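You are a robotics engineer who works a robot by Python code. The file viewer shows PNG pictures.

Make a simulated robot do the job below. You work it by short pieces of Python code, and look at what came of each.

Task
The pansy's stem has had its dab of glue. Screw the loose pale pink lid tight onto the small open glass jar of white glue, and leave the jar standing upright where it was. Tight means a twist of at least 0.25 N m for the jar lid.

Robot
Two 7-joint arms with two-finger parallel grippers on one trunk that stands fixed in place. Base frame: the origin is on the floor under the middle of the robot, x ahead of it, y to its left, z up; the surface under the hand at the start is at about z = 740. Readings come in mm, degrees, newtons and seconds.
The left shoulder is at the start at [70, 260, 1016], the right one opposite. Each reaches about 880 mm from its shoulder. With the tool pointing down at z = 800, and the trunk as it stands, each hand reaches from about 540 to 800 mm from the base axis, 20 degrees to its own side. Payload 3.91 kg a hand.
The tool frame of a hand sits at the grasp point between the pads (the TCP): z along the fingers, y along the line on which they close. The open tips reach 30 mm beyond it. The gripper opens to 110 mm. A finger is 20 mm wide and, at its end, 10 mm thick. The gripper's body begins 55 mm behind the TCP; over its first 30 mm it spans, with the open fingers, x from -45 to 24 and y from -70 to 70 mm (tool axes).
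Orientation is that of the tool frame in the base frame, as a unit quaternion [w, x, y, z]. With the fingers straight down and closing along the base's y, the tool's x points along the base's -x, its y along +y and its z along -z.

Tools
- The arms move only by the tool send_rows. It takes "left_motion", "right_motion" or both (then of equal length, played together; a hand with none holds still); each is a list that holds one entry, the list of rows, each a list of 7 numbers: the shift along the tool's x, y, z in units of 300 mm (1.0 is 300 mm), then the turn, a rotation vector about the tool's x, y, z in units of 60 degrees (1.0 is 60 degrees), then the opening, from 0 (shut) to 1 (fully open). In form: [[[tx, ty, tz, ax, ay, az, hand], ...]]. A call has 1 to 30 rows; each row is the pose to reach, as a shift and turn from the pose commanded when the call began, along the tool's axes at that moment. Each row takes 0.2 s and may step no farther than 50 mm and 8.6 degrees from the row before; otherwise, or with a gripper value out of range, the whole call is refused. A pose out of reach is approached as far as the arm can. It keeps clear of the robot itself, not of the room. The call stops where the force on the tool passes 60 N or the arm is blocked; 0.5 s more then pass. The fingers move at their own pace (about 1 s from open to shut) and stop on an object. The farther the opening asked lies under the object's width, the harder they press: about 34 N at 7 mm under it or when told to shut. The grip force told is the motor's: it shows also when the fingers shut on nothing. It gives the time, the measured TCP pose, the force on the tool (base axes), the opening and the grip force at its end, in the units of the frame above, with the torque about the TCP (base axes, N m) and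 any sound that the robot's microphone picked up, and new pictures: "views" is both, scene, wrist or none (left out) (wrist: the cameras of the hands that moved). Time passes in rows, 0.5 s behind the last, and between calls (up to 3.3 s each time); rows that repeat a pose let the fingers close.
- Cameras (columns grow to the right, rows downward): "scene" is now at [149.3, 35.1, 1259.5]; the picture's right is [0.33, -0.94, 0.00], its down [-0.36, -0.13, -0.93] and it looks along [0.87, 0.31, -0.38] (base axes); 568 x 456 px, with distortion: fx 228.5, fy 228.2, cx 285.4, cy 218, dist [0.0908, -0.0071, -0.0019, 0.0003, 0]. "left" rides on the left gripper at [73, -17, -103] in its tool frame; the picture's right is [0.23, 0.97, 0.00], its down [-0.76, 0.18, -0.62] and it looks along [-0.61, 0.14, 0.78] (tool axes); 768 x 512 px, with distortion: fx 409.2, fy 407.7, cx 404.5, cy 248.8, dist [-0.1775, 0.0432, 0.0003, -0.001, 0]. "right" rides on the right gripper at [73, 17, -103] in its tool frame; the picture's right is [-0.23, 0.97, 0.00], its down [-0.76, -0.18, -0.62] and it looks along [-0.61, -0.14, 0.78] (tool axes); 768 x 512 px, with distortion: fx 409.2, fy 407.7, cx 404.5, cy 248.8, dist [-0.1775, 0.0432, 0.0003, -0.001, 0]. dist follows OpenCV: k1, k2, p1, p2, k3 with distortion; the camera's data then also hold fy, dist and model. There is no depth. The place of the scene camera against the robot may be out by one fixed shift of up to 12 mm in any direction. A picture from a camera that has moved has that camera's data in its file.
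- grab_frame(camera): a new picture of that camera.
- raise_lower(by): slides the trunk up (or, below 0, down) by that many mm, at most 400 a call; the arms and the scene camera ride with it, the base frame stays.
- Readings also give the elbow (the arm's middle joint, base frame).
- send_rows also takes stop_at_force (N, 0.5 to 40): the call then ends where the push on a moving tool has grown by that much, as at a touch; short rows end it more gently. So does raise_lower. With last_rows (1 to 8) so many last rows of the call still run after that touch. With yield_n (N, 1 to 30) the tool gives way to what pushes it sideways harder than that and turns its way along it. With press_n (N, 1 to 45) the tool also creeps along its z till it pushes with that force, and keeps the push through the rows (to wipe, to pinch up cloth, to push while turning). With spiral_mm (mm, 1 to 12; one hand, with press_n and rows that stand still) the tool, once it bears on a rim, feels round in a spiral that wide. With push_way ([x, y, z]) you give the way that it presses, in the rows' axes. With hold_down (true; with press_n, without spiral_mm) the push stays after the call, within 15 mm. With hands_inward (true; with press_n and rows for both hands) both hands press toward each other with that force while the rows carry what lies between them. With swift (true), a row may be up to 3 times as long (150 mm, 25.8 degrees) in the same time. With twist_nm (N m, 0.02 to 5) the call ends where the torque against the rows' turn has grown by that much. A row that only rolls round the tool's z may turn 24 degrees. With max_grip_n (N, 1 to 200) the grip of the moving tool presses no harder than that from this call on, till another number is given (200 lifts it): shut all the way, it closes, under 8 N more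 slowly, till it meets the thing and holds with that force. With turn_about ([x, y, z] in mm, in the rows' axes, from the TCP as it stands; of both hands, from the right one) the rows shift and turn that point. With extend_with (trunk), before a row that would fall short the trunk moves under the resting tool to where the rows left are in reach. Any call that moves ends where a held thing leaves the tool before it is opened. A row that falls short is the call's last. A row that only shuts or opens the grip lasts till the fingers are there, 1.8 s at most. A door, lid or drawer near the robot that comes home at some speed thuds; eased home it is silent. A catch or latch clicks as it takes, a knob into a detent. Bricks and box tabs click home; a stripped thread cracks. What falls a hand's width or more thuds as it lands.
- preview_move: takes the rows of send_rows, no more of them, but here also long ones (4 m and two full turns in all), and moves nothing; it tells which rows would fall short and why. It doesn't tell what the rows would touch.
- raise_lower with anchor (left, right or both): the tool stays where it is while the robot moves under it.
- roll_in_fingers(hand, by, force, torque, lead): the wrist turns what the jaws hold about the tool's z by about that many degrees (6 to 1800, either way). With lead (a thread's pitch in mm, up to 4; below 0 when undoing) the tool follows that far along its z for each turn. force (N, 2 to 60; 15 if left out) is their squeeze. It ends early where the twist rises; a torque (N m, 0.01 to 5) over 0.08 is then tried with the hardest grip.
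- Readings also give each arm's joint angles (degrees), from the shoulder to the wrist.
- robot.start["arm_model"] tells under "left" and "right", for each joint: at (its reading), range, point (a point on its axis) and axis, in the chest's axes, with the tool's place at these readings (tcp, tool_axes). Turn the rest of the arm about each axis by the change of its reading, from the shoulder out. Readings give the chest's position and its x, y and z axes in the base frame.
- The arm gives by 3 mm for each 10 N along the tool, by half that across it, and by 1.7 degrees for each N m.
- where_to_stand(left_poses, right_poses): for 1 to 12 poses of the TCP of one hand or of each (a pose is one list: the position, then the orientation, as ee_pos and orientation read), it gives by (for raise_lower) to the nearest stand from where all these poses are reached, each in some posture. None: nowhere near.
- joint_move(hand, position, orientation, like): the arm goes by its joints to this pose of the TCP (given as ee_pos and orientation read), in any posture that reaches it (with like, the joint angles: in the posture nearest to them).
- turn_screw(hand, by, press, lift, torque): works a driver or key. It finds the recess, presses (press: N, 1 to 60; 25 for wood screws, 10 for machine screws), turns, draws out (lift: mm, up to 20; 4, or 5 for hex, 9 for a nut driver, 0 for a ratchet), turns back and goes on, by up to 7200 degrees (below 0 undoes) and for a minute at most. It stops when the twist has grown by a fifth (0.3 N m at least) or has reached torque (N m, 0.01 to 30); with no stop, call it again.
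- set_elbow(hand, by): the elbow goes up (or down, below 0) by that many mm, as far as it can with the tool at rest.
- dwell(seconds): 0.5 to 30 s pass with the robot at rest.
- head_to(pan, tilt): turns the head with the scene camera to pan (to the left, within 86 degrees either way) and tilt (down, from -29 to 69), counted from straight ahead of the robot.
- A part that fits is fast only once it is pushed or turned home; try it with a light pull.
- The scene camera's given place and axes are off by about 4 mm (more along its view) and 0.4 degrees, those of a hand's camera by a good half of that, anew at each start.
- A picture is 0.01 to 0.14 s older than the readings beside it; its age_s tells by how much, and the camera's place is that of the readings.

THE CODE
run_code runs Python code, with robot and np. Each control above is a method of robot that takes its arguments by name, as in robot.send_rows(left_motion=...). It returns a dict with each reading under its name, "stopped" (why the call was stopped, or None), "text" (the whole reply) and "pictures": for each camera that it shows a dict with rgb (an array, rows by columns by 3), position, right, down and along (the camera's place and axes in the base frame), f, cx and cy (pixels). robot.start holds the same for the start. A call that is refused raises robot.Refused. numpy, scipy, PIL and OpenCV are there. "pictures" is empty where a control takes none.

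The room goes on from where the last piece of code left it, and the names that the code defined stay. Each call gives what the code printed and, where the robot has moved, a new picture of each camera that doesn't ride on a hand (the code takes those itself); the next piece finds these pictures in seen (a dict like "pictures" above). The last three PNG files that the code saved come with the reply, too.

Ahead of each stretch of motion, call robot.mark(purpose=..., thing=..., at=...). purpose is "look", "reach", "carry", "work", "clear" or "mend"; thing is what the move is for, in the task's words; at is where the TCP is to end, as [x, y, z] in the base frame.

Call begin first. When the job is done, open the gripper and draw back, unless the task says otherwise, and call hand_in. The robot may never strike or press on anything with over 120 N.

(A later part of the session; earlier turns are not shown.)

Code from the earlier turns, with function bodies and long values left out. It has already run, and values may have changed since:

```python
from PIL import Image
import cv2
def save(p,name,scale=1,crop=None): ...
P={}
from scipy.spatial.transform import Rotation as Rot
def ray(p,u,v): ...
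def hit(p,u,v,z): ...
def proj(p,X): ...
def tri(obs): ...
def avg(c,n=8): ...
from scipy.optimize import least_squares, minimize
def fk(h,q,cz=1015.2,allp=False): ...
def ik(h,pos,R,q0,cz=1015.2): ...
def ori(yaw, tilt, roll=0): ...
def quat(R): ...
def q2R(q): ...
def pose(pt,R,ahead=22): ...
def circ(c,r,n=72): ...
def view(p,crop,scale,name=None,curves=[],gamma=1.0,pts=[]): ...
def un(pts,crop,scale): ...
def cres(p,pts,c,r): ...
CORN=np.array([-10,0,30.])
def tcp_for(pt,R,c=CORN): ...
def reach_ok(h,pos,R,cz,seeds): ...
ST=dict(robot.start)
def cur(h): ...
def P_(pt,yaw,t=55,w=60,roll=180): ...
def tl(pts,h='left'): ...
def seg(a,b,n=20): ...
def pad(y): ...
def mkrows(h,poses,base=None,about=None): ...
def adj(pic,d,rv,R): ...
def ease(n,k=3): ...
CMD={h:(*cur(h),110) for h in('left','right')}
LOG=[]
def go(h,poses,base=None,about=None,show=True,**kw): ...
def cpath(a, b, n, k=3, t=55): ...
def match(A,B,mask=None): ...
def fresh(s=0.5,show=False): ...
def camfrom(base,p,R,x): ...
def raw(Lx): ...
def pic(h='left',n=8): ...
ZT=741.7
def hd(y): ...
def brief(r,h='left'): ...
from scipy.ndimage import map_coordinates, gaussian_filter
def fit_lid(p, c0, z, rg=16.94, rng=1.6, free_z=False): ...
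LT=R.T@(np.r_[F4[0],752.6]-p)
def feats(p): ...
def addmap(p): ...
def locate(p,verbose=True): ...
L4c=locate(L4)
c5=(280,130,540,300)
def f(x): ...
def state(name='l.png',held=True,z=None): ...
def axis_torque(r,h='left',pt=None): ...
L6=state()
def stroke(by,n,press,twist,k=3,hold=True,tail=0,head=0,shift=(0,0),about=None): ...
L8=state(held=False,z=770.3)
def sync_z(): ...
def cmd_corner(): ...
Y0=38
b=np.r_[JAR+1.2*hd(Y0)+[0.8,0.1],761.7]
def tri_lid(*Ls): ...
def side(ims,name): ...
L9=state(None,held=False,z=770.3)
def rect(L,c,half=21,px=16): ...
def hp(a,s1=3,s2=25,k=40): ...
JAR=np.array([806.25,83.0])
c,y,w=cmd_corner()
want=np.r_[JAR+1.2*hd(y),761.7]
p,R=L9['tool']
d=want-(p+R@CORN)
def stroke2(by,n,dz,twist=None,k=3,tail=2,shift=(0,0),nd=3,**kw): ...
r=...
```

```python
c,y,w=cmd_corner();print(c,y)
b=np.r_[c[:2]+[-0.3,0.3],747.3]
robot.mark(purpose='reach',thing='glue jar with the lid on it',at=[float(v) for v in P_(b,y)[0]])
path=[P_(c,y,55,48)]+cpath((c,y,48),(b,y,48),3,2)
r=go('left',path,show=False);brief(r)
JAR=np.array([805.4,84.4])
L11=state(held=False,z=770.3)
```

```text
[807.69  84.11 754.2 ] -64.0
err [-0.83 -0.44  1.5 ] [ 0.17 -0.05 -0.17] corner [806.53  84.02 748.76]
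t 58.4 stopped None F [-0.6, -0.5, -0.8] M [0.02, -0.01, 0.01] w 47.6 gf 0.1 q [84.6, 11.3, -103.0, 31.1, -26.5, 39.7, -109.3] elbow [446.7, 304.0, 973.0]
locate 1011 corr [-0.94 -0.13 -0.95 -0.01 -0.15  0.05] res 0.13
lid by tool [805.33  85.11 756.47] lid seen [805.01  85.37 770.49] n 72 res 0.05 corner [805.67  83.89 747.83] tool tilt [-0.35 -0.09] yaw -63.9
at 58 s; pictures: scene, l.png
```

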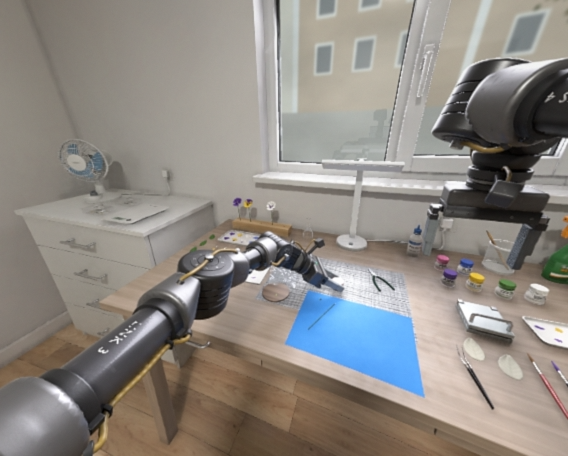

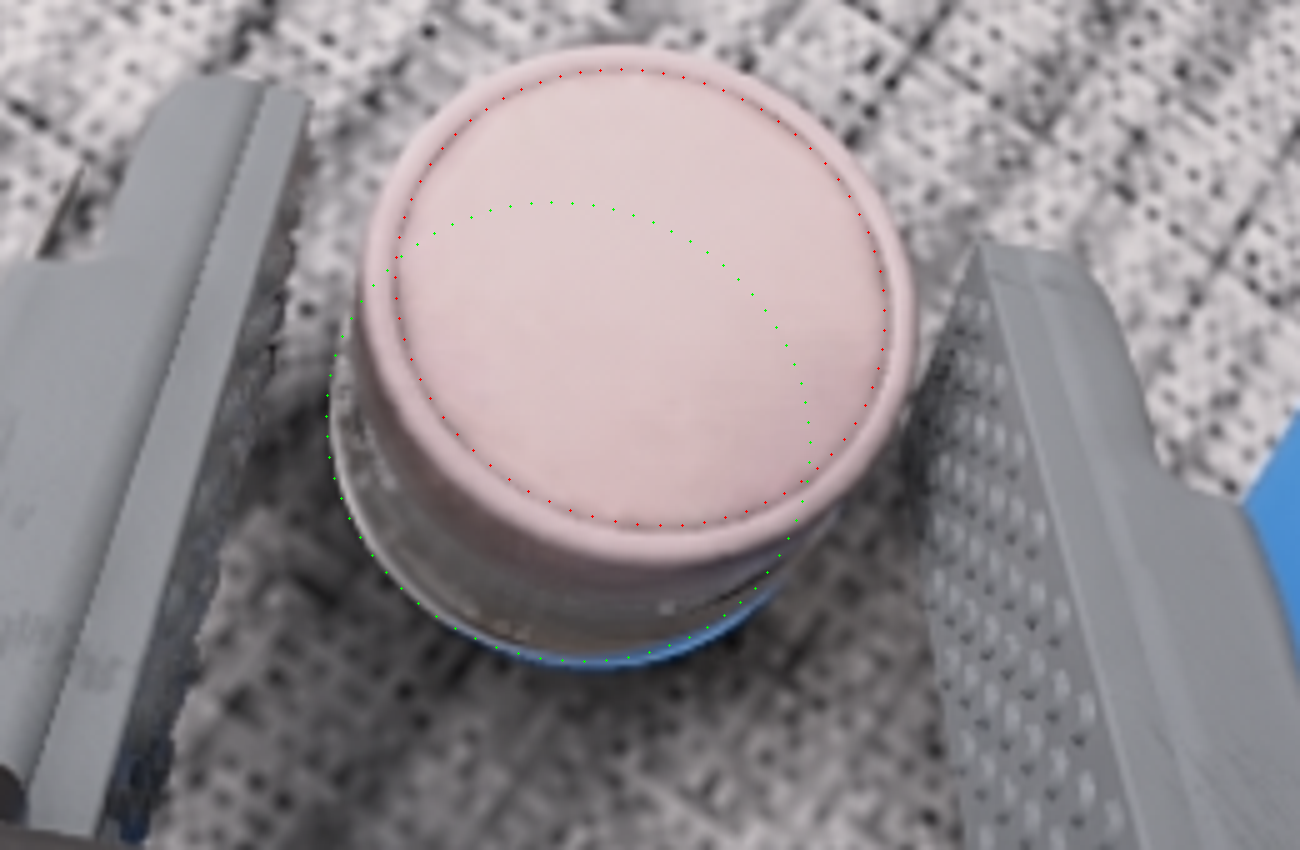

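```python
JAR=np.array([805.2,85.1])
def RP(jb,yaw,back=0,w=52,top=11.5,ahead=18):
    R=ori(yaw,90,-180);return (np.array(jb,float)+[0,0,top-10]-R[:,2]*(ahead+back),R,w)
def VP(pt,yaw,w): # left hand straight down, pt = middle between the tips
    R=ori(yaw,0,180);return (np.array(pt,float)+[0,0,30],R,w)
c,y,w=cmd_corner();pr0=CMD['right'][0]
for H,yl,yr in (([610,10,820],-48,48),([600,0,820],-45,52),([620,20,820],-50,47)):
    H=np.array(H,float);hc=np.r_[H[:2]+1.5*hd(yl),H[2]+6]
    pre=RP(H,yr,60)
    Lp=[P_(c+[0,0,40],y,55,0),P_((c+hc)/2+[0,0,25],(y+yl)/2,55,0),P_(hc,yl,55,0),P_(hc,yl,55,0),P_(hc,yl,55,0),P_(hc+[0,0,45],yl,55,48)]
    Rp=[(pr0+(pre[0]-pr0)*s,ori(yr*s,90*s,-180*s),52) for s in (.25,.5,.75,1)]+[RP(H,yr)]*2
    for yy in (0,90,170): Lp.append(VP(H+[0,0,50],yy,48));Rp.append(RP(H,yr))
    for yy in (170,130,90,50,10,-30,-70,-110,-150): Lp.append(VP(H+[0,0,18],yy,48));Rp.append(RP(H,yr))
    def rows_unwrapped(h,ps): return mkrows(h,ps,CMD[h][:2])
    for n in (5,7,9):
        try: print(H,n,robot.preview_move(left_motion=[rows_unwrapped('left',Lp[:n])],right_motion=[rows_unwrapped('right',Rp[:n])])['text'])
        except robot.Refused as e: print(e)
    q=np.array(ST['right_joint angles'])
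    for ps in Rp[:5]:
        q,e=ik('right',ps[0],ps[1],q);print(' R',q,round(e,1),fk('right',q,allp=True)[2][3:6].ravel())
    q=np.array(ST['left_joint angles'])
    for ps in Lp[:11]:
        q,e=ik('left',ps[0],ps[1],q);print(' L',q,round(e,1))
```

```text
[610.  10. 820.] 5 every row is in reach
[610.  10. 820.] 7 every row is in reach
[610.  10. 820.] 9 every row is in reach
 R [ 134.56   14.01 -121.22   93.84  -58.39   20.95  114.15] 0.0 [ 347.24 -326.14 1265.93  477.28 -135.99 1224.07  529.87 -134.87 1167.13]
 R [ 129.74   21.21 -123.43  116.92  -42.12  -16.88   69.15] 0.0 [ 359.16 -373.06 1233.63  432.75 -173.11 1136.54  463.86 -150.48 1069.24]
 R [ 109.64   31.95 -126.2   125.35   -3.5   -46.9   -19.36] 0.0 [ 390.82 -439.24 1110.34  428.14 -239.63  993.77  430.19 -175.08  950.9 ]
 R [  80.32   33.97 -126.25  115.91   48.43  -25.89 -117.34] 0.0 [ 389.82 -450.89  942.06  406.32 -261.09  805.94  430.68 -189.17  821.51]
 R [  81.09   26.57 -123.31  105.85   43.51  -26.91 -109.47] 0.0 [ 412.92 -406.33  944.21  449.12 -218.07  809.79  470.83 -144.58  821.5 ]
 L [  88.28   12.48 -102.23   34.16  -29.28   38.96 -107.97] 0.0
 L [ 88.63  28.72 -92.84  83.41 -31.4    0.62 -91.38] 0.0
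 L [ 86.37  29.73 -85.65 109.57 -42.12 -26.89 -72.24] 0.0
 L [ 86.37  29.73 -85.65 109.57 -42.12 -26.89 -72.24] 0.0
 L [ 86.37  29.73 -85.65 109.57 -42.12 -26.89 -72.24] 0.0
 L [ 91.79  29.32 -83.82 110.01 -47.19 -23.64 -66.61] 0.0
 L [ 113.99  -12.46 -116.45   46.77  -84.     38.45  -34.31] 0.0
 L [ 113.98  -12.48 -116.47   46.74  -84.     38.47   55.68] 0.0
 L [ 113.98  -12.48 -116.47   46.73  -84.     38.48  135.67] 0.0
 L [ 110.82  -10.7  -114.47   50.39  -81.58   33.67  139.13] 0.0
 L [ 114.41  -10.83 -122.81   55.95  -71.95   40.48  106.24] 0.0
[600.   0. 820.] 5 every row is in reach
[600.   0. 820.] 7 every row is in reach
[600.   0. 820.] 9 every row is in reach
 R [ 135.14   14.54 -122.09   94.63  -57.23   21.19  113.48] 0.0 [ 344.52 -329.87 1267.91  475.93 -141.14 1223.91  528.68 -139.49 1167.13]
 R [ 130.41   22.9  -124.8   117.84  -39.6   -16.3    66.08] 0.0 [ 354.21 -384.06 1234.17  432.12 -186.34 1135.88  462.92 -161.48 1069.24]
 R [ 110.25   34.65 -128.44  125.83    1.    -42.41  -24.61] 0.0 [ 381.47 -455.39 1109.64  426.54 -259.48  989.6   431.42 -192.5   950.9 ]
 R [  82.47   36.59 -128.71  115.86   46.75  -19.6  -114.57] 0.0 [ 382.72 -466.36  954.31  408.65 -283.28  810.67  435.01 -211.19  821.51]
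 R [  82.54   28.82 -125.35  106.72   43.02  -21.48 -108.08] 0.0 [ 408.25 -420.48  952.83  448.77 -237.35  812.67  471.95 -163.91  821.5 ]
 L [  88.28   12.48 -102.23   34.16  -29.28   38.96 -107.97] 0.0
 L [ 87.69  28.71 -91.06  85.44 -32.63  -2.87 -90.23] 0.0
 L [ 85.23  27.47 -83.45 111.82 -46.63 -32.72 -66.94] 0.0
 L [ 85.23  27.47 -83.45 111.82 -46.63 -32.72 -66.94] 0.0
 L [ 85.23  27.47 -83.45 111.82 -46.63 -32.72 -66.94] 0.0
 L [ 90.91  26.91 -81.61 112.25 -52.07 -29.06 -60.75] 0.0
 L [ 114.23  -12.14 -114.     49.72  -84.     36.66  -31.29] 0.0
 L [ 114.23  -12.16 -114.02   49.7   -84.     36.67   58.69] 0.0
 L [ 114.23  -12.16 -114.02   49.69  -84.     36.67  138.69] 0.0
 L [ 111.01  -10.61 -112.57   53.06  -81.61   32.26  141.92] 0.0
 L [ 114.6   -10.87 -120.76   58.05  -72.37   38.96  108.39] 0.0
[620.  20. 820.] 5 every row is in reach
[620.  20. 820.] 7 every row is in reach
[620.  20. 820.] 9 every row is in reach
 R [ 135.02   13.11 -122.52   93.27  -57.1    21.6   114.76] 0.0 [ 346.3  -320.6  1268.36  478.79 -132.85 1223.44  532.05 -131.83 1167.13]
 R [ 130.17   19.6  -124.52  115.71  -41.21  -16.47   70.07] 0.0 [ 360.08 -363.15 1237.28  436.04 -165.98 1136.39  467.88 -143.95 1069.24]
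 R [ 111.87   28.5  -129.38  123.83   -2.17  -47.43  -16.04] 0.0 [ 396.32 -419.76 1125.13  433.47 -227.69  996.48  435.6  -165.02  950.9 ]
 R [  82.8    30.23 -130.07  113.84   51.87  -28.46 -115.38] 0.0 [ 403.48 -430.23  952.95  415.12 -248.6   805.65  437.23 -176.01  821.51]
 R [  83.31   23.29 -126.75  103.32   45.75  -29.12 -106.59] 0.0 [ 422.57 -387.02  955.21  458.36 -206.29  810.71  478.15 -132.13  821.5 ]
 L [  88.28   12.48 -102.23   34.16  -29.28   38.96 -107.97] 0.0
 L [ 88.23  28.7  -92.    81.39 -32.07   2.9  -93.37] 0.0
 L [ 84.4   31.14 -82.76 107.11 -42.38 -22.91 -77.3 ] 0.0
 L [ 84.4   31.14 -82.76 107.11 -42.38 -22.91 -77.3 ] 0.0
 L [ 84.4   31.14 -82.76 107.11 -42.38 -22.91 -77.3 ] 0.0
 L [ 89.66  30.75 -81.   107.51 -47.27 -20.   -72.  ] 0.0
 L [ 113.66  -13.08 -119.46   43.33  -84.     40.81  -37.56] 0.0
 L [ 113.66  -13.1  -119.48   43.31  -84.     40.83   52.43] 0.0
 L [ 113.66  -13.1  -119.49   43.3   -84.     40.84  132.42] 0.0
 L [ 110.57  -11.01 -116.69   47.32  -81.58   35.41  136.15] 0.0
 L [ 114.16  -10.93 -125.09   53.64  -71.47   42.25  104.08] 0.0
at 58 s; pictures: scene
```

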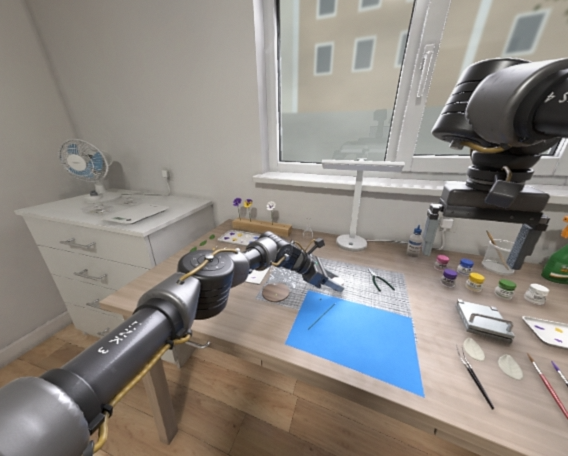

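```python
c,y,w=cmd_corner()
r=go('left',[P_(c,y,55,0)],show=False,max_grip_n=30);brief(r)
L12=state(None,held=False,z=770.3)
p,R=L12['tool'];JB=R.T@(np.r_[L12['lid'][:2]+0.3*hd(y),ZT]-p);JN=R.T@np.array([0,0,1.]);print('jar foot in tool',JB,JN)
H=np.array([610,10,835.]);YL,YR=-48,48
hc=np.r_[H[:2]+1.5*hd(YL),H[2]+6]
robot.mark(purpose='carry',thing='glue jar to the right hand, to be held',at=[float(v) for v in P_(hc,YL)[0]])
r=go('left',cpath((c,y,0),(c+[0,0,14],y,0),4,2),show=False);brief(r)
L13=locate(pic());p,R=L13['tool'];jb=p+R@JB;print(jb)
view(L13,c5,5,'l.png',curves=[circ(jb+[0,0,28],16.73),circ(jb+[0,0,1.5],19.38)])
```

```text
err [-1.23 -0.54  1.5 ] [ 0.04  0.03 -0.12] corner [806.11  83.87 748.78]
t 59.3 stopped None F [0.7, 0.1, -0.1] M [0.03, 0.0, -0.01] w 39.2 gf 29.8 q [84.6, 11.4, -103.0, 31.4, -26.6, 39.5, -109.3] elbow [447.4, 306.8, 971.1]
locate 1014 corr [-0.81 -0.32 -1.12  0.15 -0.19  0.01] res 0.14
lid by tool [805.05  84.83 756.29] lid seen [805.11  85.35 770.96] n 72 res 0.0 corner [805.39  83.62 747.65] tool tilt [-0.31 -0.12] yaw -64.0
jar foot in tool [-15.66  -0.48  32.29] [ 0.82 -0.   -0.57]
err [-1.43  1.16  1.9 ] [ 0.04  0.03 -0.12] corner [805.91  85.57 763.18]
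t 60.6 stopped None F [0.2, 0.7, -0.7] M [0.03, 0.02, -0.01] w 39.2 gf 29.6 q [86.0, 11.9, -102.7, 32.8, -27.5, 39.1, -108.8] elbow [444.1, 311.6, 982.6]
locate 1097 corr [-0.5  -2.42 -1.73  0.12 -0.19  0.02] res 0.13
[805.35  84.66 755.5 ]
at 61 s; pictures: scene, l.png
```

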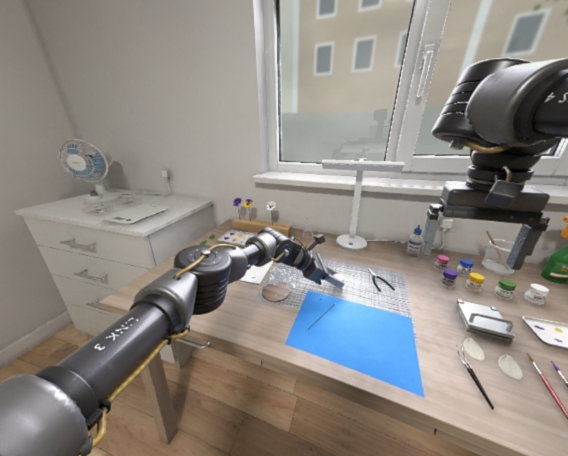

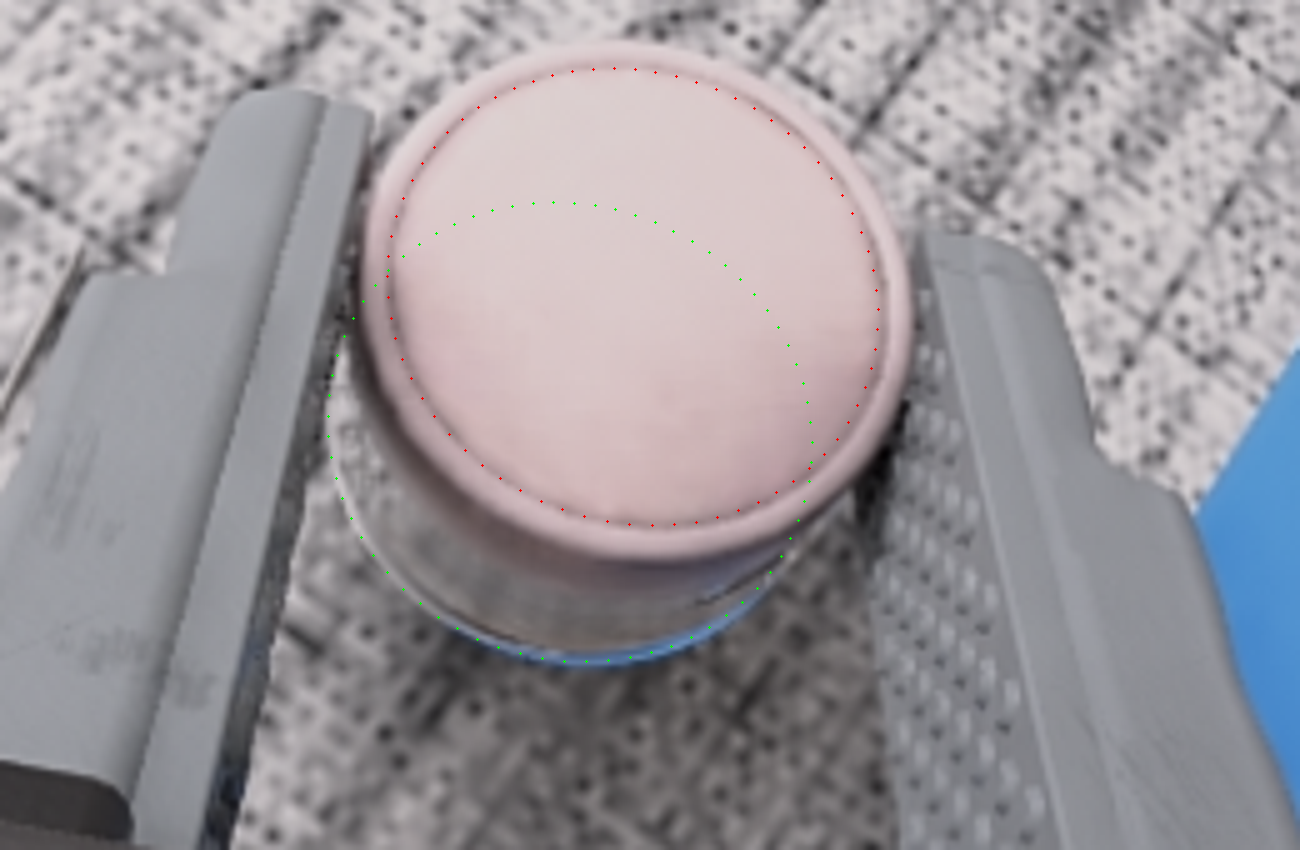

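```python
def go2(Lp,Rp,**kw):
    r=robot.send_rows(left_motion=[mkrows('left',Lp,CMD['left'][:2])],right_motion=[mkrows('right',Rp,CMD['right'][:2])],**kw)
    ST.update(r);CMD['left']=Lp[-1];CMD['right']=Rp[-1];LOG.append({k:v for k,v in r.items() if k!='pictures'})
    for h in('left','right'):
        p,R=cur(h);print(h,'err',p-CMD[h][0],np.degrees(Rot.from_matrix(R@CMD[h][1].T).as_rotvec()));brief(r,h)
    return r
c,y,w=cmd_corner();N=30
pre_r=RP(H,YR,52,54)
sl=list(ease(20,4))+[1]*(N-20)
Lp=[P_((1-s)**2*c+2*s*(1-s)*np.r_[c[:2]*.75+hc[:2]*.25,hc[2]-10]+s*s*hc,y+(YL-y)*s,55,0) for s in sl]
pr0,Rr0,_=CMD['right']
# one steady turn, the way round that the wrist allows
rvs=np.array(mkrows('right',[(pr0,ori(YR*s,90*s,-180*s),0) for s in np.linspace(.05,1,20)],(pr0,Rr0)))[:,3:6]*60;rv=rvs[-1];print(rv,np.linalg.norm(rv))
Rp=[(pr0+(pre_r[0]-pr0)*s,Rr0@Rot.from_rotvec(np.radians(rv*s)).as_matrix(),110+(54-110)*s) for s in ease(N,3)]
# rough clearance between the two hands along the way
def box(x,y,z,n=5): return np.array(np.meshgrid(np.linspace(*x,n),np.linspace(*y,n*2),np.linspace(*z,n))).reshape(3,-1).T
def hand_pts(h,w):
    w=max(w,39);cy=-17 if h=='left' else 17
    return np.r_[box((-10,10),(w/2,w/2+10),(10,30),3),box((-10,10),(-w/2-10,-w/2),(10,30),3),box((-10,10),(w/2,w/2+17),(-55,10)),box((-10,10),(-w/2-17,-w/2),(-55,10)),box((-45,24),(-70,70),(-85,-55),7),box((-45,36),(-65,65),(-135,-85)),box((55,108),(cy-25,cy+25),(-135,-90)),box((-55,55),(-55,55),(-250,-135))]
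from scipy.spatial import cKDTree
def clear(a,b):
    A=hand_pts('left',a[2])@a[1].T+a[0];B=hand_pts('right',b[2])@b[1].T+b[0]
    return round(cKDTree(A).query(B)[0].min()),round(min(A[:,2].min(),B[:,2].min()))
print([clear(a,b) for a,b in zip(Lp,Rp)],clear(Lp[-1],RP(H,YR,0,54)))
pv=robot.preview_move(left_motion=[mkrows('left',Lp,CMD['left'][:2])],right_motion=[mkrows('right',Rp,CMD['right'][:2])]);print(pv['text'])
```

```text
[ 143.95  -64.09 -143.95] 213.42939831187243
[(261, 763), (253, 767), (242, 773), (230, 781), (214, 787), (195, 794), (178, 800), (161, 806), (146, 811), (132, 816), (120, 821), (109, 825), (98, 828), (85, 832), (71, 834), (55, 837), (40, 839), (25, 840), (12, 832), (3, 823), (2, 812), (10, 798), (18, 787), (15, 778), (4, 773), (1, 771), (4, 772), (6, 775), (8, 779), (12, 782)] (11, 782)
right hand would fall short: row 15, 16, 17, 18, 19, 20, 21, 22, 23, 24, 25, 26, 27, 28, 29, 30 (row 15: the arm would meet the robot's body; short by 11.0 mm and 10.0 degrees; another posture of the arm reaches the last pose; with extend_with the robot looks for a place from which the rows are in reach)
at 61 s; pictures: scene
```

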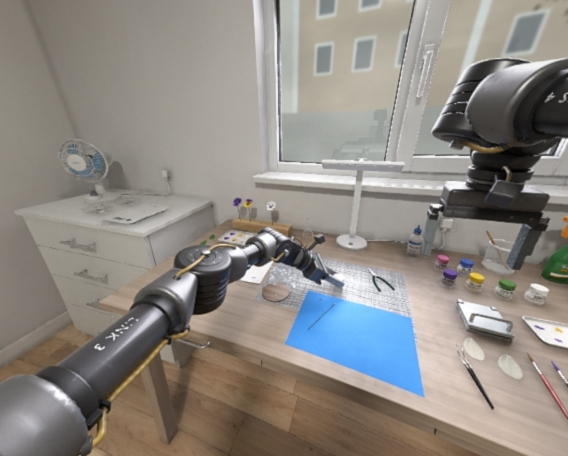

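```python
ss=np.linspace(0,1,201);Rs=[ori(YR*s,90*s,-180*s) for s in ss]
al=np.r_[0,np.cumsum([np.degrees(Rot.from_matrix(a.T@b).magnitude()) for a,b in zip(Rs,Rs[1:])])];print(al[-1])
sr=np.interp(ease(N,3)*al[-1],al,ss)
mid=np.array([560,-130,870.])
Rp=[((1-s)**2*pr0+2*s*(1-s)*(mid+[0,0,40])+s*s*pre_r[0],ori(YR*s,90*s,-180*s),110+(54-110)*s) for s in sr]
sl=list(ease(24,4))+[1]*(N-24)
Lp=[P_((1-s)**2*c+2*s*(1-s)*np.r_[c[:2]*.75+hc[:2]*.25,hc[2]-10]+s*s*hc,y+(YL-y)*s,55,0) for s in sl]
cl=[clear(a,b) for a,b in zip(Lp,Rp)];print(cl,max(np.degrees(Rot.from_matrix(a[1].T@b[1]).magnitude()) for a,b in zip(Rp,Rp[1:])))
pv=robot.preview_move(left_motion=[mkrows('left',Lp,CMD['left'][:2])],right_motion=[mkrows('right',Rp,CMD['right'][:2])]);print(pv['text'])
RS0=dict(P['right'])
if 'every row' in pv['text'] and min(x[0] for x in cl)>=9:
    r=go2(Lp,Rp)
    R1=avg('right',8);save(R1,'r.png',1.8)
    L14=pic();save(L14,'l.png',1.8)
```

```text
231.6662410104164
[(263, 763), (258, 766), (251, 771), (244, 777), (236, 783), (229, 788), (222, 794), (214, 799), (207, 803), (200, 808), (192, 812), (183, 816), (167, 820), (151, 823), (135, 826), (119, 829), (104, 832), (89, 834), (77, 836), (67, 838), (52, 835), (38, 828), (26, 819), (19, 811), (16, 804), (13, 799), (11, 795), (9, 790), (10, 784), (12, 782)] 8.27352872930412
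every row is in reach
left err [-1.8   0.51  2.9 ] [ 0.12 -0.09 -0.08]
t 67.2 stopped None F [-0.4, 0.3, -0.6] M [0.0, 0.02, -0.02] w 39.2 gf 29.8 q [90.8, 29.9, -89.0, 110.4, -41.2, -25.4, -69.2] elbow [414.4, 419.7, 1022.2]
right err [ 1.34 -2.88 -1.  ] [ 0.36 -0.02 -0.09]
t 67.2 stopped None F [0.3, -0.3, 0.3] M [0.01, 0.02, 0.01] w 53.2 gf 0.0 q [77.9, 35.5, -118.6, 116.2, 41.8, -26.2, -116.9] elbow [385.9, -458.8, 935.5]
at 67 s; pictures: scene, r.png, l.png
```

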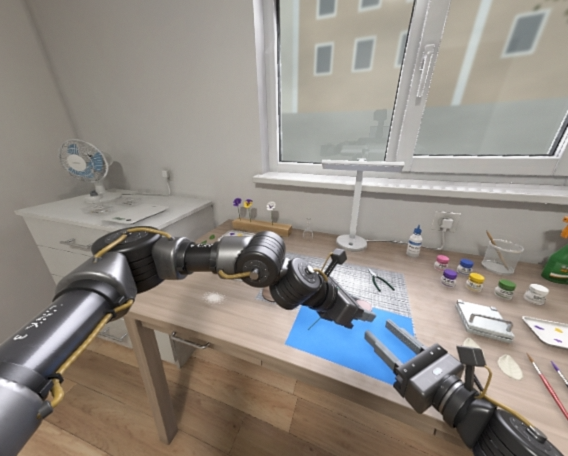

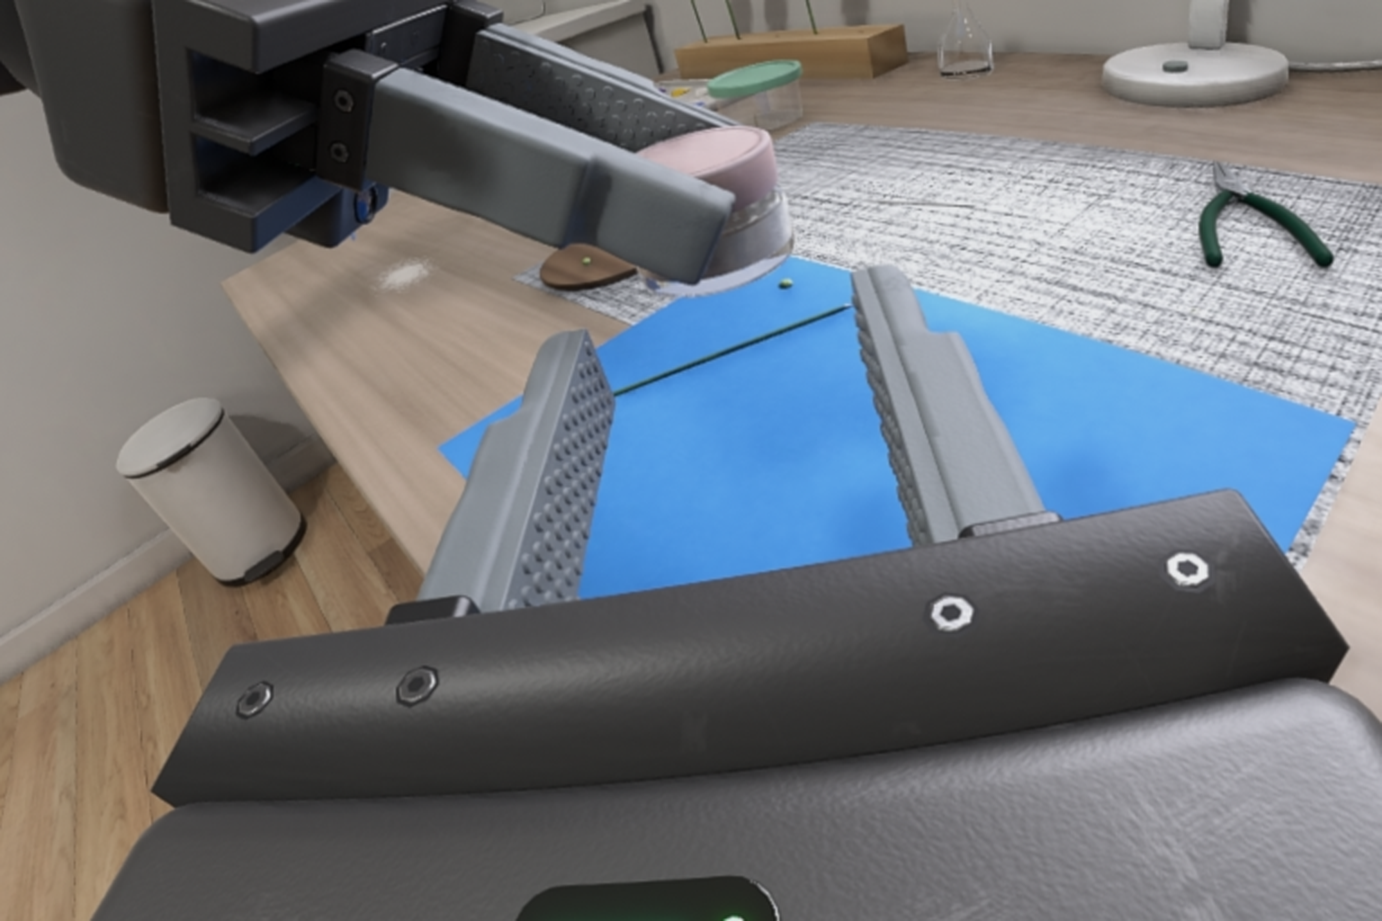

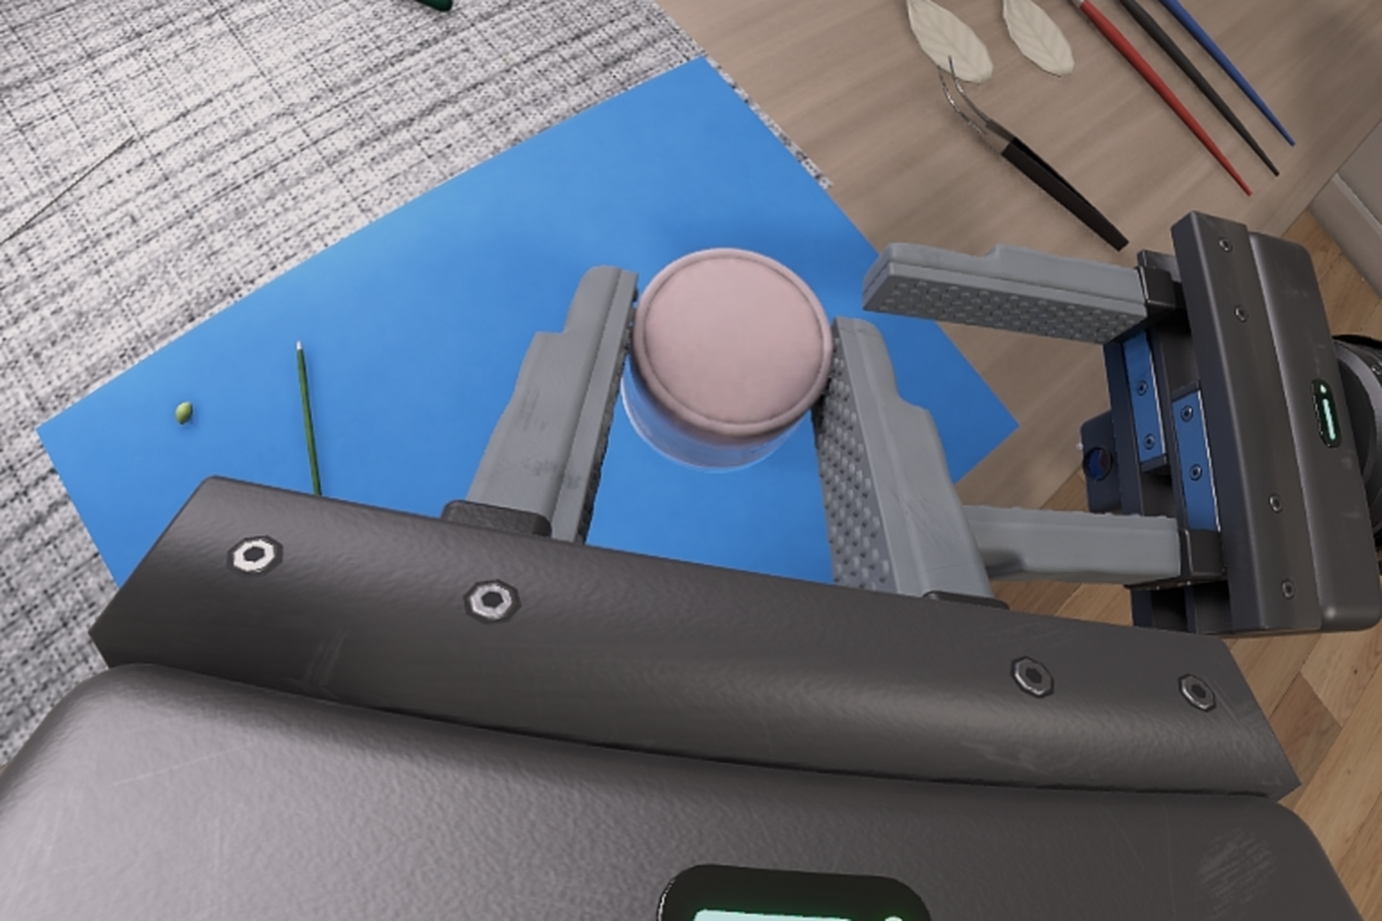

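```python
RnR=np.array([[-0.2262,0.9741,0],[-0.7616,-0.1768,-0.6235],[-0.6073,-0.1410,0.7818]]).T;U,_,Vt=np.linalg.svd(RnR);RnR=U@Vt
def camR(base,p,R,x):
    q=dict(base);M=R@Rot.from_rotvec(np.radians(x[3:6])).as_matrix()@RnR
    q['position']=p+R@(np.array([73,17,-103.])+x[:3]);q['right'],q['down'],q['along']=M.T;q['tool']=(p,R);return q
crs=[(RS0,(225,185,285,255)),(RS0,(530,125,590,195)),(R1,(295,175,355,245)),(R1,(455,135,515,205))]
im=Image.new('RGB',(960,1120))
for i,(q,cr_) in enumerate(crs): im.paste(view(q,cr_,8,gamma=.8),(480*(i%2),560*(i//2)))
im.save('a.png')
p,R=cur('left');jb=p+R@JB;print(jb)
R1c=camR(R1,*cur('right'),np.zeros(6))
view(R1c,(330,50,470,180),8,'r.png',curves=[circ(jb+[0,0,28],16.73),circ(jb+[0,0,1.5],19.5),circ(jb+[0,0,18],19.2)])
w=ST['right_grip_width']/2+.9
view(L14,(460,115,700,345),5,'l.png',curves=[tl(pad(w),'right'),tl(pad(-w),'right')])
```

```text
[608.68  10.78 837.94]
at 67 s; pictures: a.png, r.png, l.png
```

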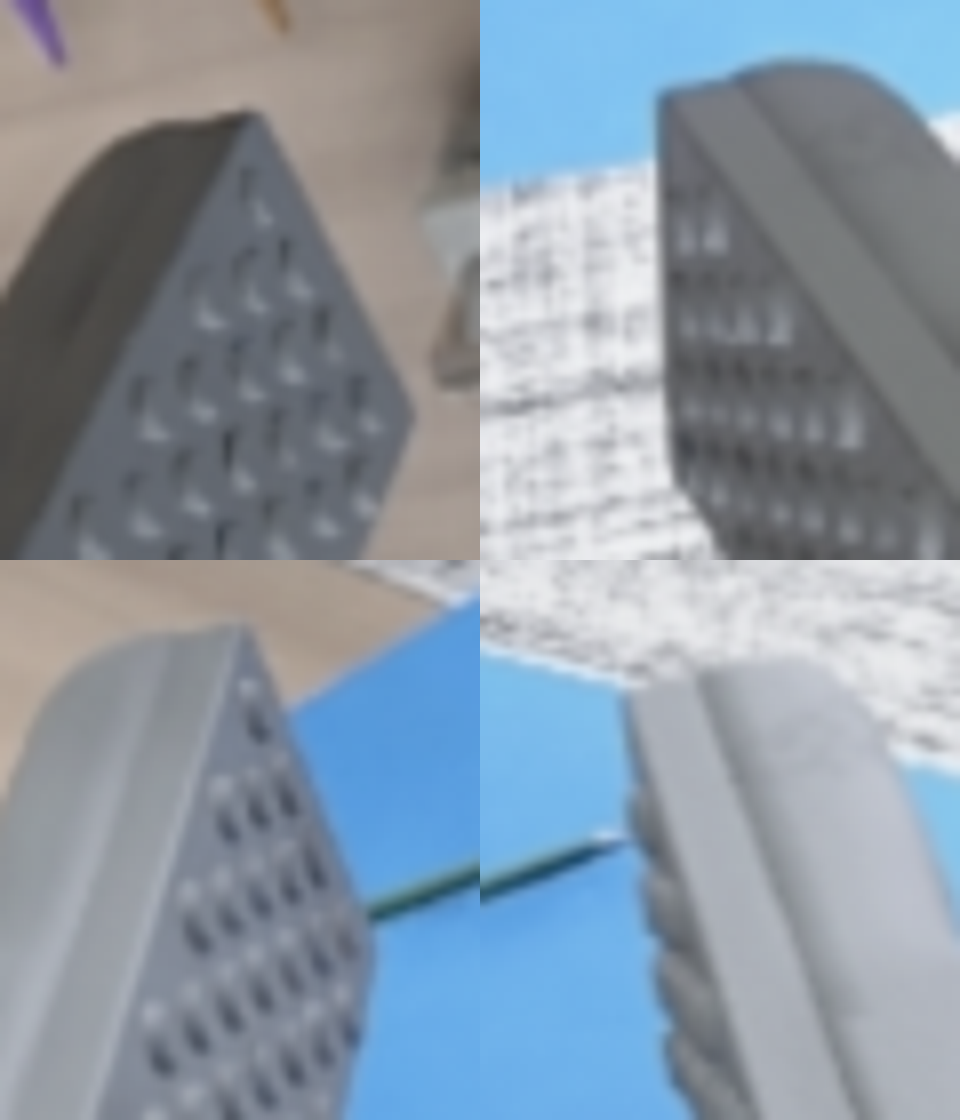

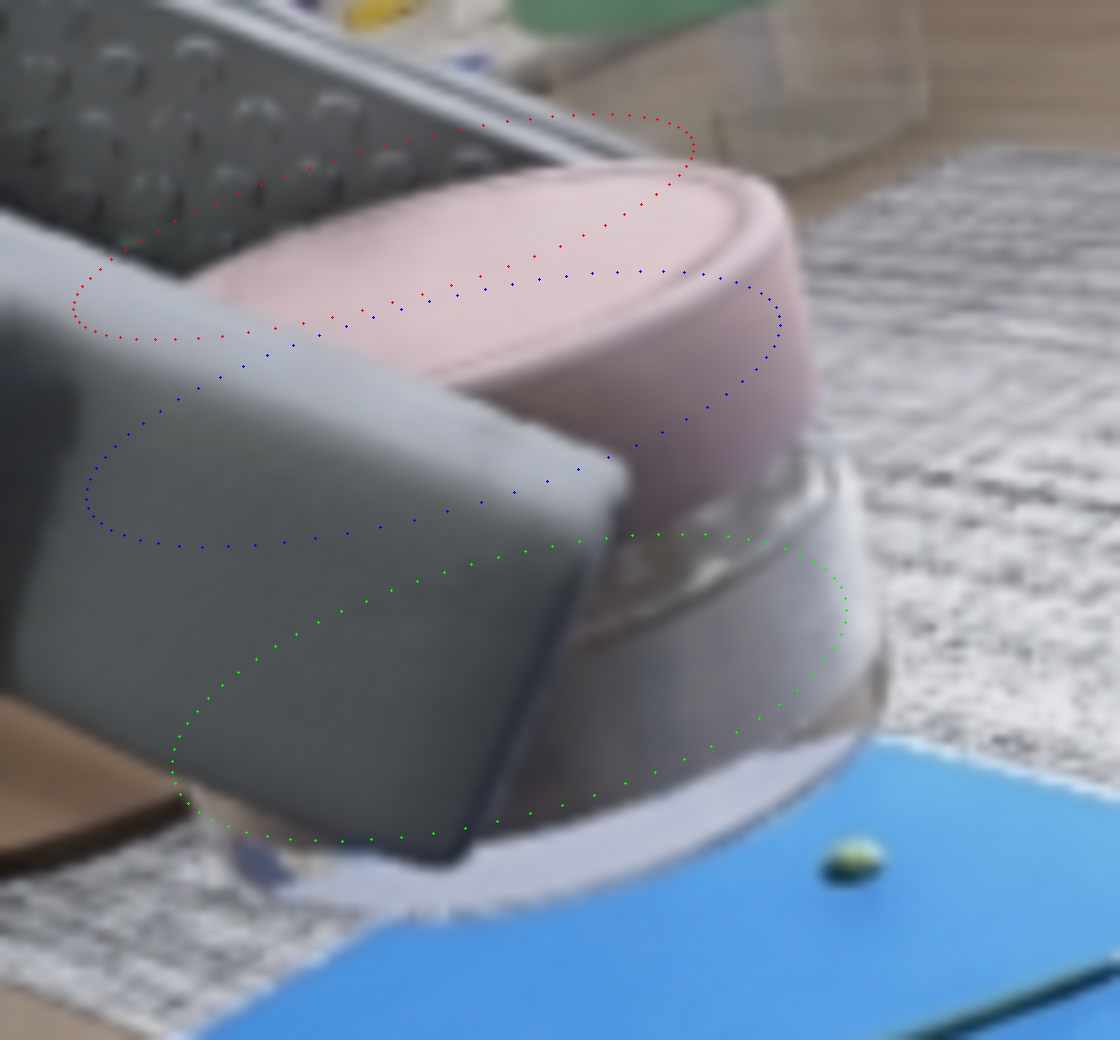

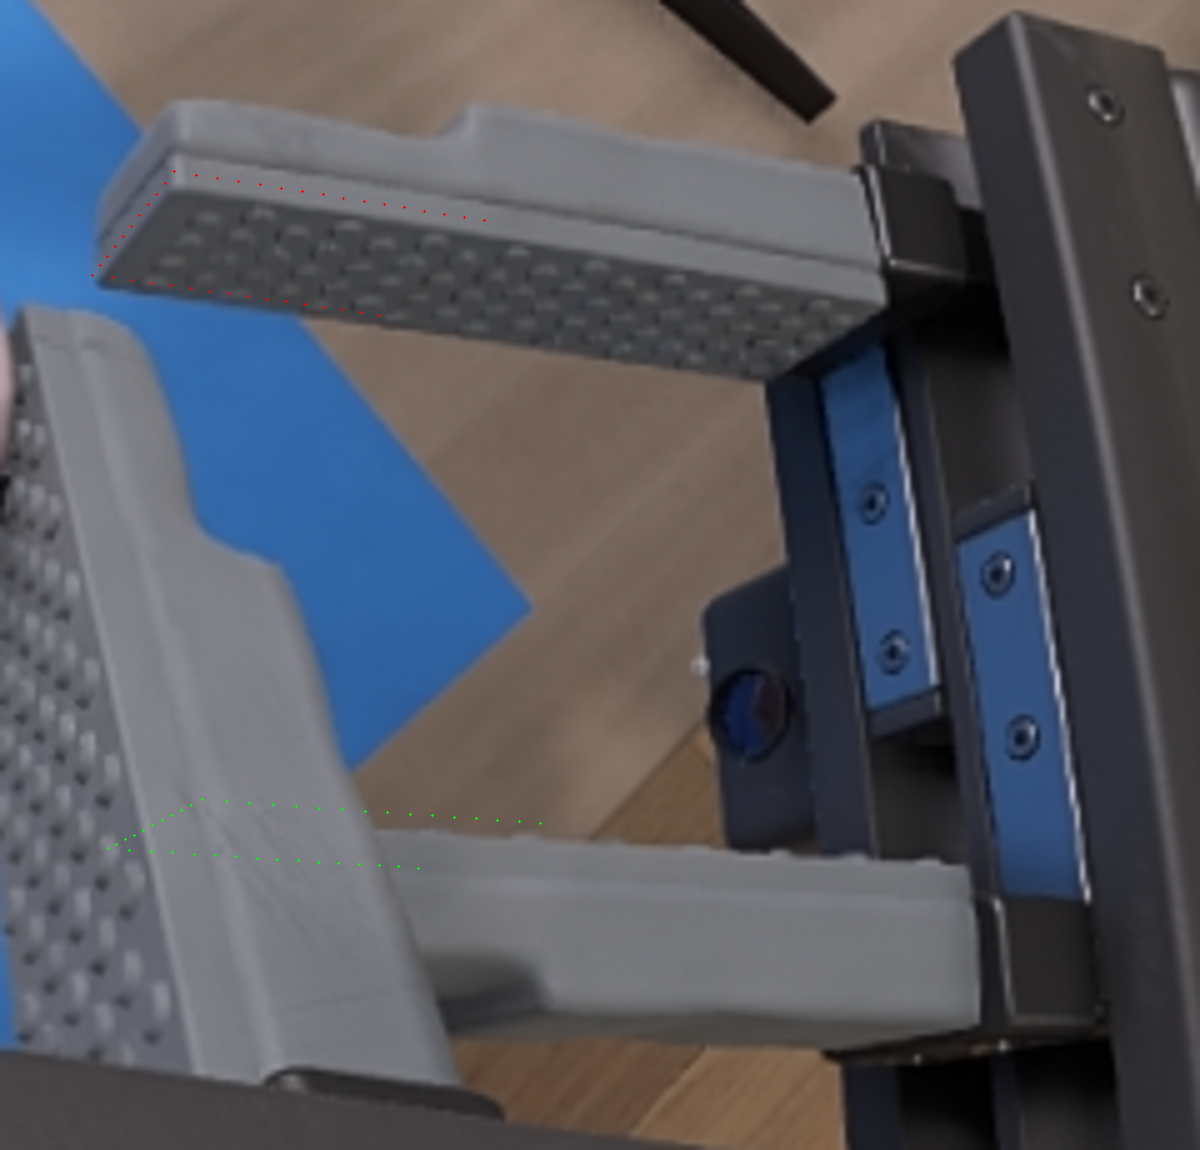

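```python
FR=[(109.8,1,-1,un([(254,107)],(225,185),8)[0]),(109.8,-1,-1,un([(418,414)],(225,185),8)[0]),(109.8,1,1,un([(655-480,92)],(530,125),8)[0]),(109.8,-1,1,un([(669-480,482)],(530,125),8)[0]),
(53.2,1,-1,un([(247,621-560)],(295,175),8)[0]),(53.2,-1,-1,un([(379,950-560)],(295,175),8)[0]),(53.2,1,1,un([(620-480,692-560)],(455,135),8)[0])]
def f(x):
    c=camR(R1,np.zeros(3),np.eye(3),x)
    r=[(proj(c,[sx*9.5,sy*(w/2+.9+x[6]),30])[0]-uv)/.5 for w,sx,sy,uv in FR]
    return np.r_[np.ravel(r),x[:3]/1.5,x[3:6]/.2,x[6:]/.3]
s=least_squares(f,np.zeros(7));print(s.x,s.fun[:14]*.5);MXR=s.x[:6]
def picR(n=8): return camR(avg('right',n),*cur('right'),MXR)
R1c=camR(R1,*cur('right'),MXR)
cr1=(330,50,470,180)
def ires(p,pts,c,r,n=None):
    uv=proj(p,circ(c,r,721));return [np.linalg.norm(uv-q,axis=1).min()*np.sign(np.linalg.norm(hit(p,*q,c[2])[:2]-np.array(c[:2]))-r) for q in pts]
g=un([(420,372),(500,345),(600,306),(690,261),(735,225),(743,197),(715,176),(660,170),(570,176),(470,194)],cr1,8)
lb=un([(630,545),(690,515),(750,478),(795,440)],cr1,8)
ft=un([(290,905),(380,918),(480,916),(580,895),(680,860),(770,815),(840,762),(885,700)],cr1,8)
sh=un([(590,645),(660,622),(740,582),(805,530)],cr1,8)
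cl_=(460,115,700,345);w=ST['right_grip_width']/2+.9
def f(x):
    j=jb+x[:3]
    o=ires(R1c,g,j+[0,0,28],16.73)+ires(R1c,lb,j+[0,0,x[3]],19.1)+ires(R1c,ft,j+[0,0,x[4]],19.5)+ires(R1c,sh,j+[0,0,x[5]],19.9)
    a=proj(L14,tl([[9.5,w,30],[-9.5,w,30]],'right')-x[:3])-un([(178,188),(96,287)],cl_,5)
    return np.r_[o,a.ravel()]
s=least_squares(f,[0,0,-2,18,1,13],diff_step=1e-2,x_scale=1);print(s.x,s.fun)
JH=jb+s.x[:3];p,R=cur('right');print('jar foot by right hand',JH,R.T@(JH-p))
view(R1c,cr1,8,'r.png',curves=[circ(JH+[0,0,28],16.73),circ(JH+[0,0,s.x[4]],19.5),circ(JH+[0,0,s.x[3]],19.1),circ(JH+[0,0,s.x[5]],19.9)])
```

```text
[ 1.08  0.93  1.38  0.05  0.16 -0.   -0.47] [ 0.34 -0.09 -0.45  0.11  0.29  0.8  -0.11 -1.54  0.09 -0.05 -0.27 -0.02
  0.07  0.63]
[ 1.53 -1.8  -1.46 17.4   0.46 13.33] [ 0.34 -0.23 -0.47 -0.2   0.43  1.    0.64  0.08 -0.36 -0.6   0.52  0.14
 -0.27 -0.47 -0.19  0.05  0.58  0.41  0.13 -0.28 -0.65 -0.42  0.09  0.37
  0.15 -0.69 -0.29  0.4   0.34  0.21]
jar foot by right hand [610.2    8.98 836.49] [ 0.63 -2.21 70.63]
at 67 s; pictures: r.png
```

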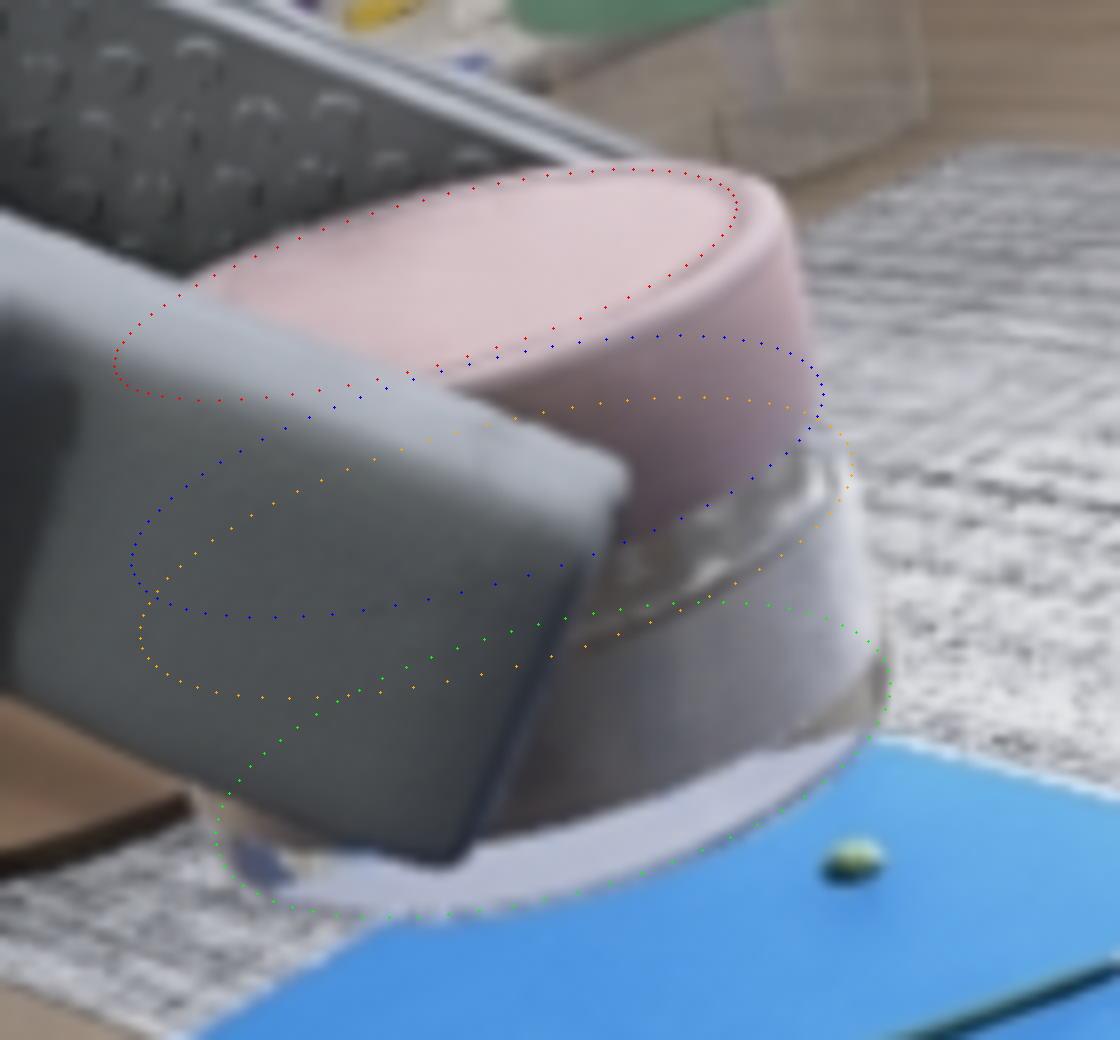

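```python
p0,Rr,_=CMD['right'];d=Rr@np.array([1.6,-2.2,52.6])
Rp=[(p0+Rr@np.array([1.6*min(1,2*s),-2.2*min(1,2*s),52.6*s]),Rr,54) for s in ease(9,3)]
pv=robot.preview_move(right_motion=[mkrows('right',Rp,CMD['right'][:2])]);print(pv['text'])
robot.mark(purpose='reach',thing='foot of the glue jar, to hold it',at=[float(v) for v in Rp[-1][0]])
if 'every row' in pv['text']:
    r=go('right',Rp,show=False,stop_at_force=4);brief(r,'right');brief(r)
    R2=picR();L15=pic();w=ST['right_grip_width']/2+.9
    view(R2,(270,100,530,290),5,'r.png',curves=[circ(JH+[0,0,28],16.73),circ(JH+[0,0,.46],19.5),circ(JH+[0,0,17.4],19.1),circ(JH+[0,0,13.3],19.9)])
    view(L15,(270,80,600,330),4,'l.png',curves=[tl(pad(w),'right')-s.x[:3],tl(pad(-w),'right')-s.x[:3]])
```

```text
every row is in reach
err [ 1.38 -1.14 -0.9 ] [ 0.36 -0.02  0.06] corner [618.15  19.78 827.35]
t 69.9 stopped None F [-0.1, 0.0, -0.1] M [-0.05, 0.02, -0.02] w 53.2 gf 0.0 q [79.4, 28.5, -117.2, 107.7, 38.5, -27.3, -110.6] elbow [411.2, -413.8, 938.0]
t 69.9 stopped None F [0.8, -0.4, -0.1] M [0.02, -0.01, 0.0] w 39.2 gf 29.9 q [90.9, 29.8, -89.0, 110.4, -41.2, -25.3, -69.1] elbow [414.4, 419.7, 1022.2]
at 70 s; pictures: scene, r.png, l.png
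```

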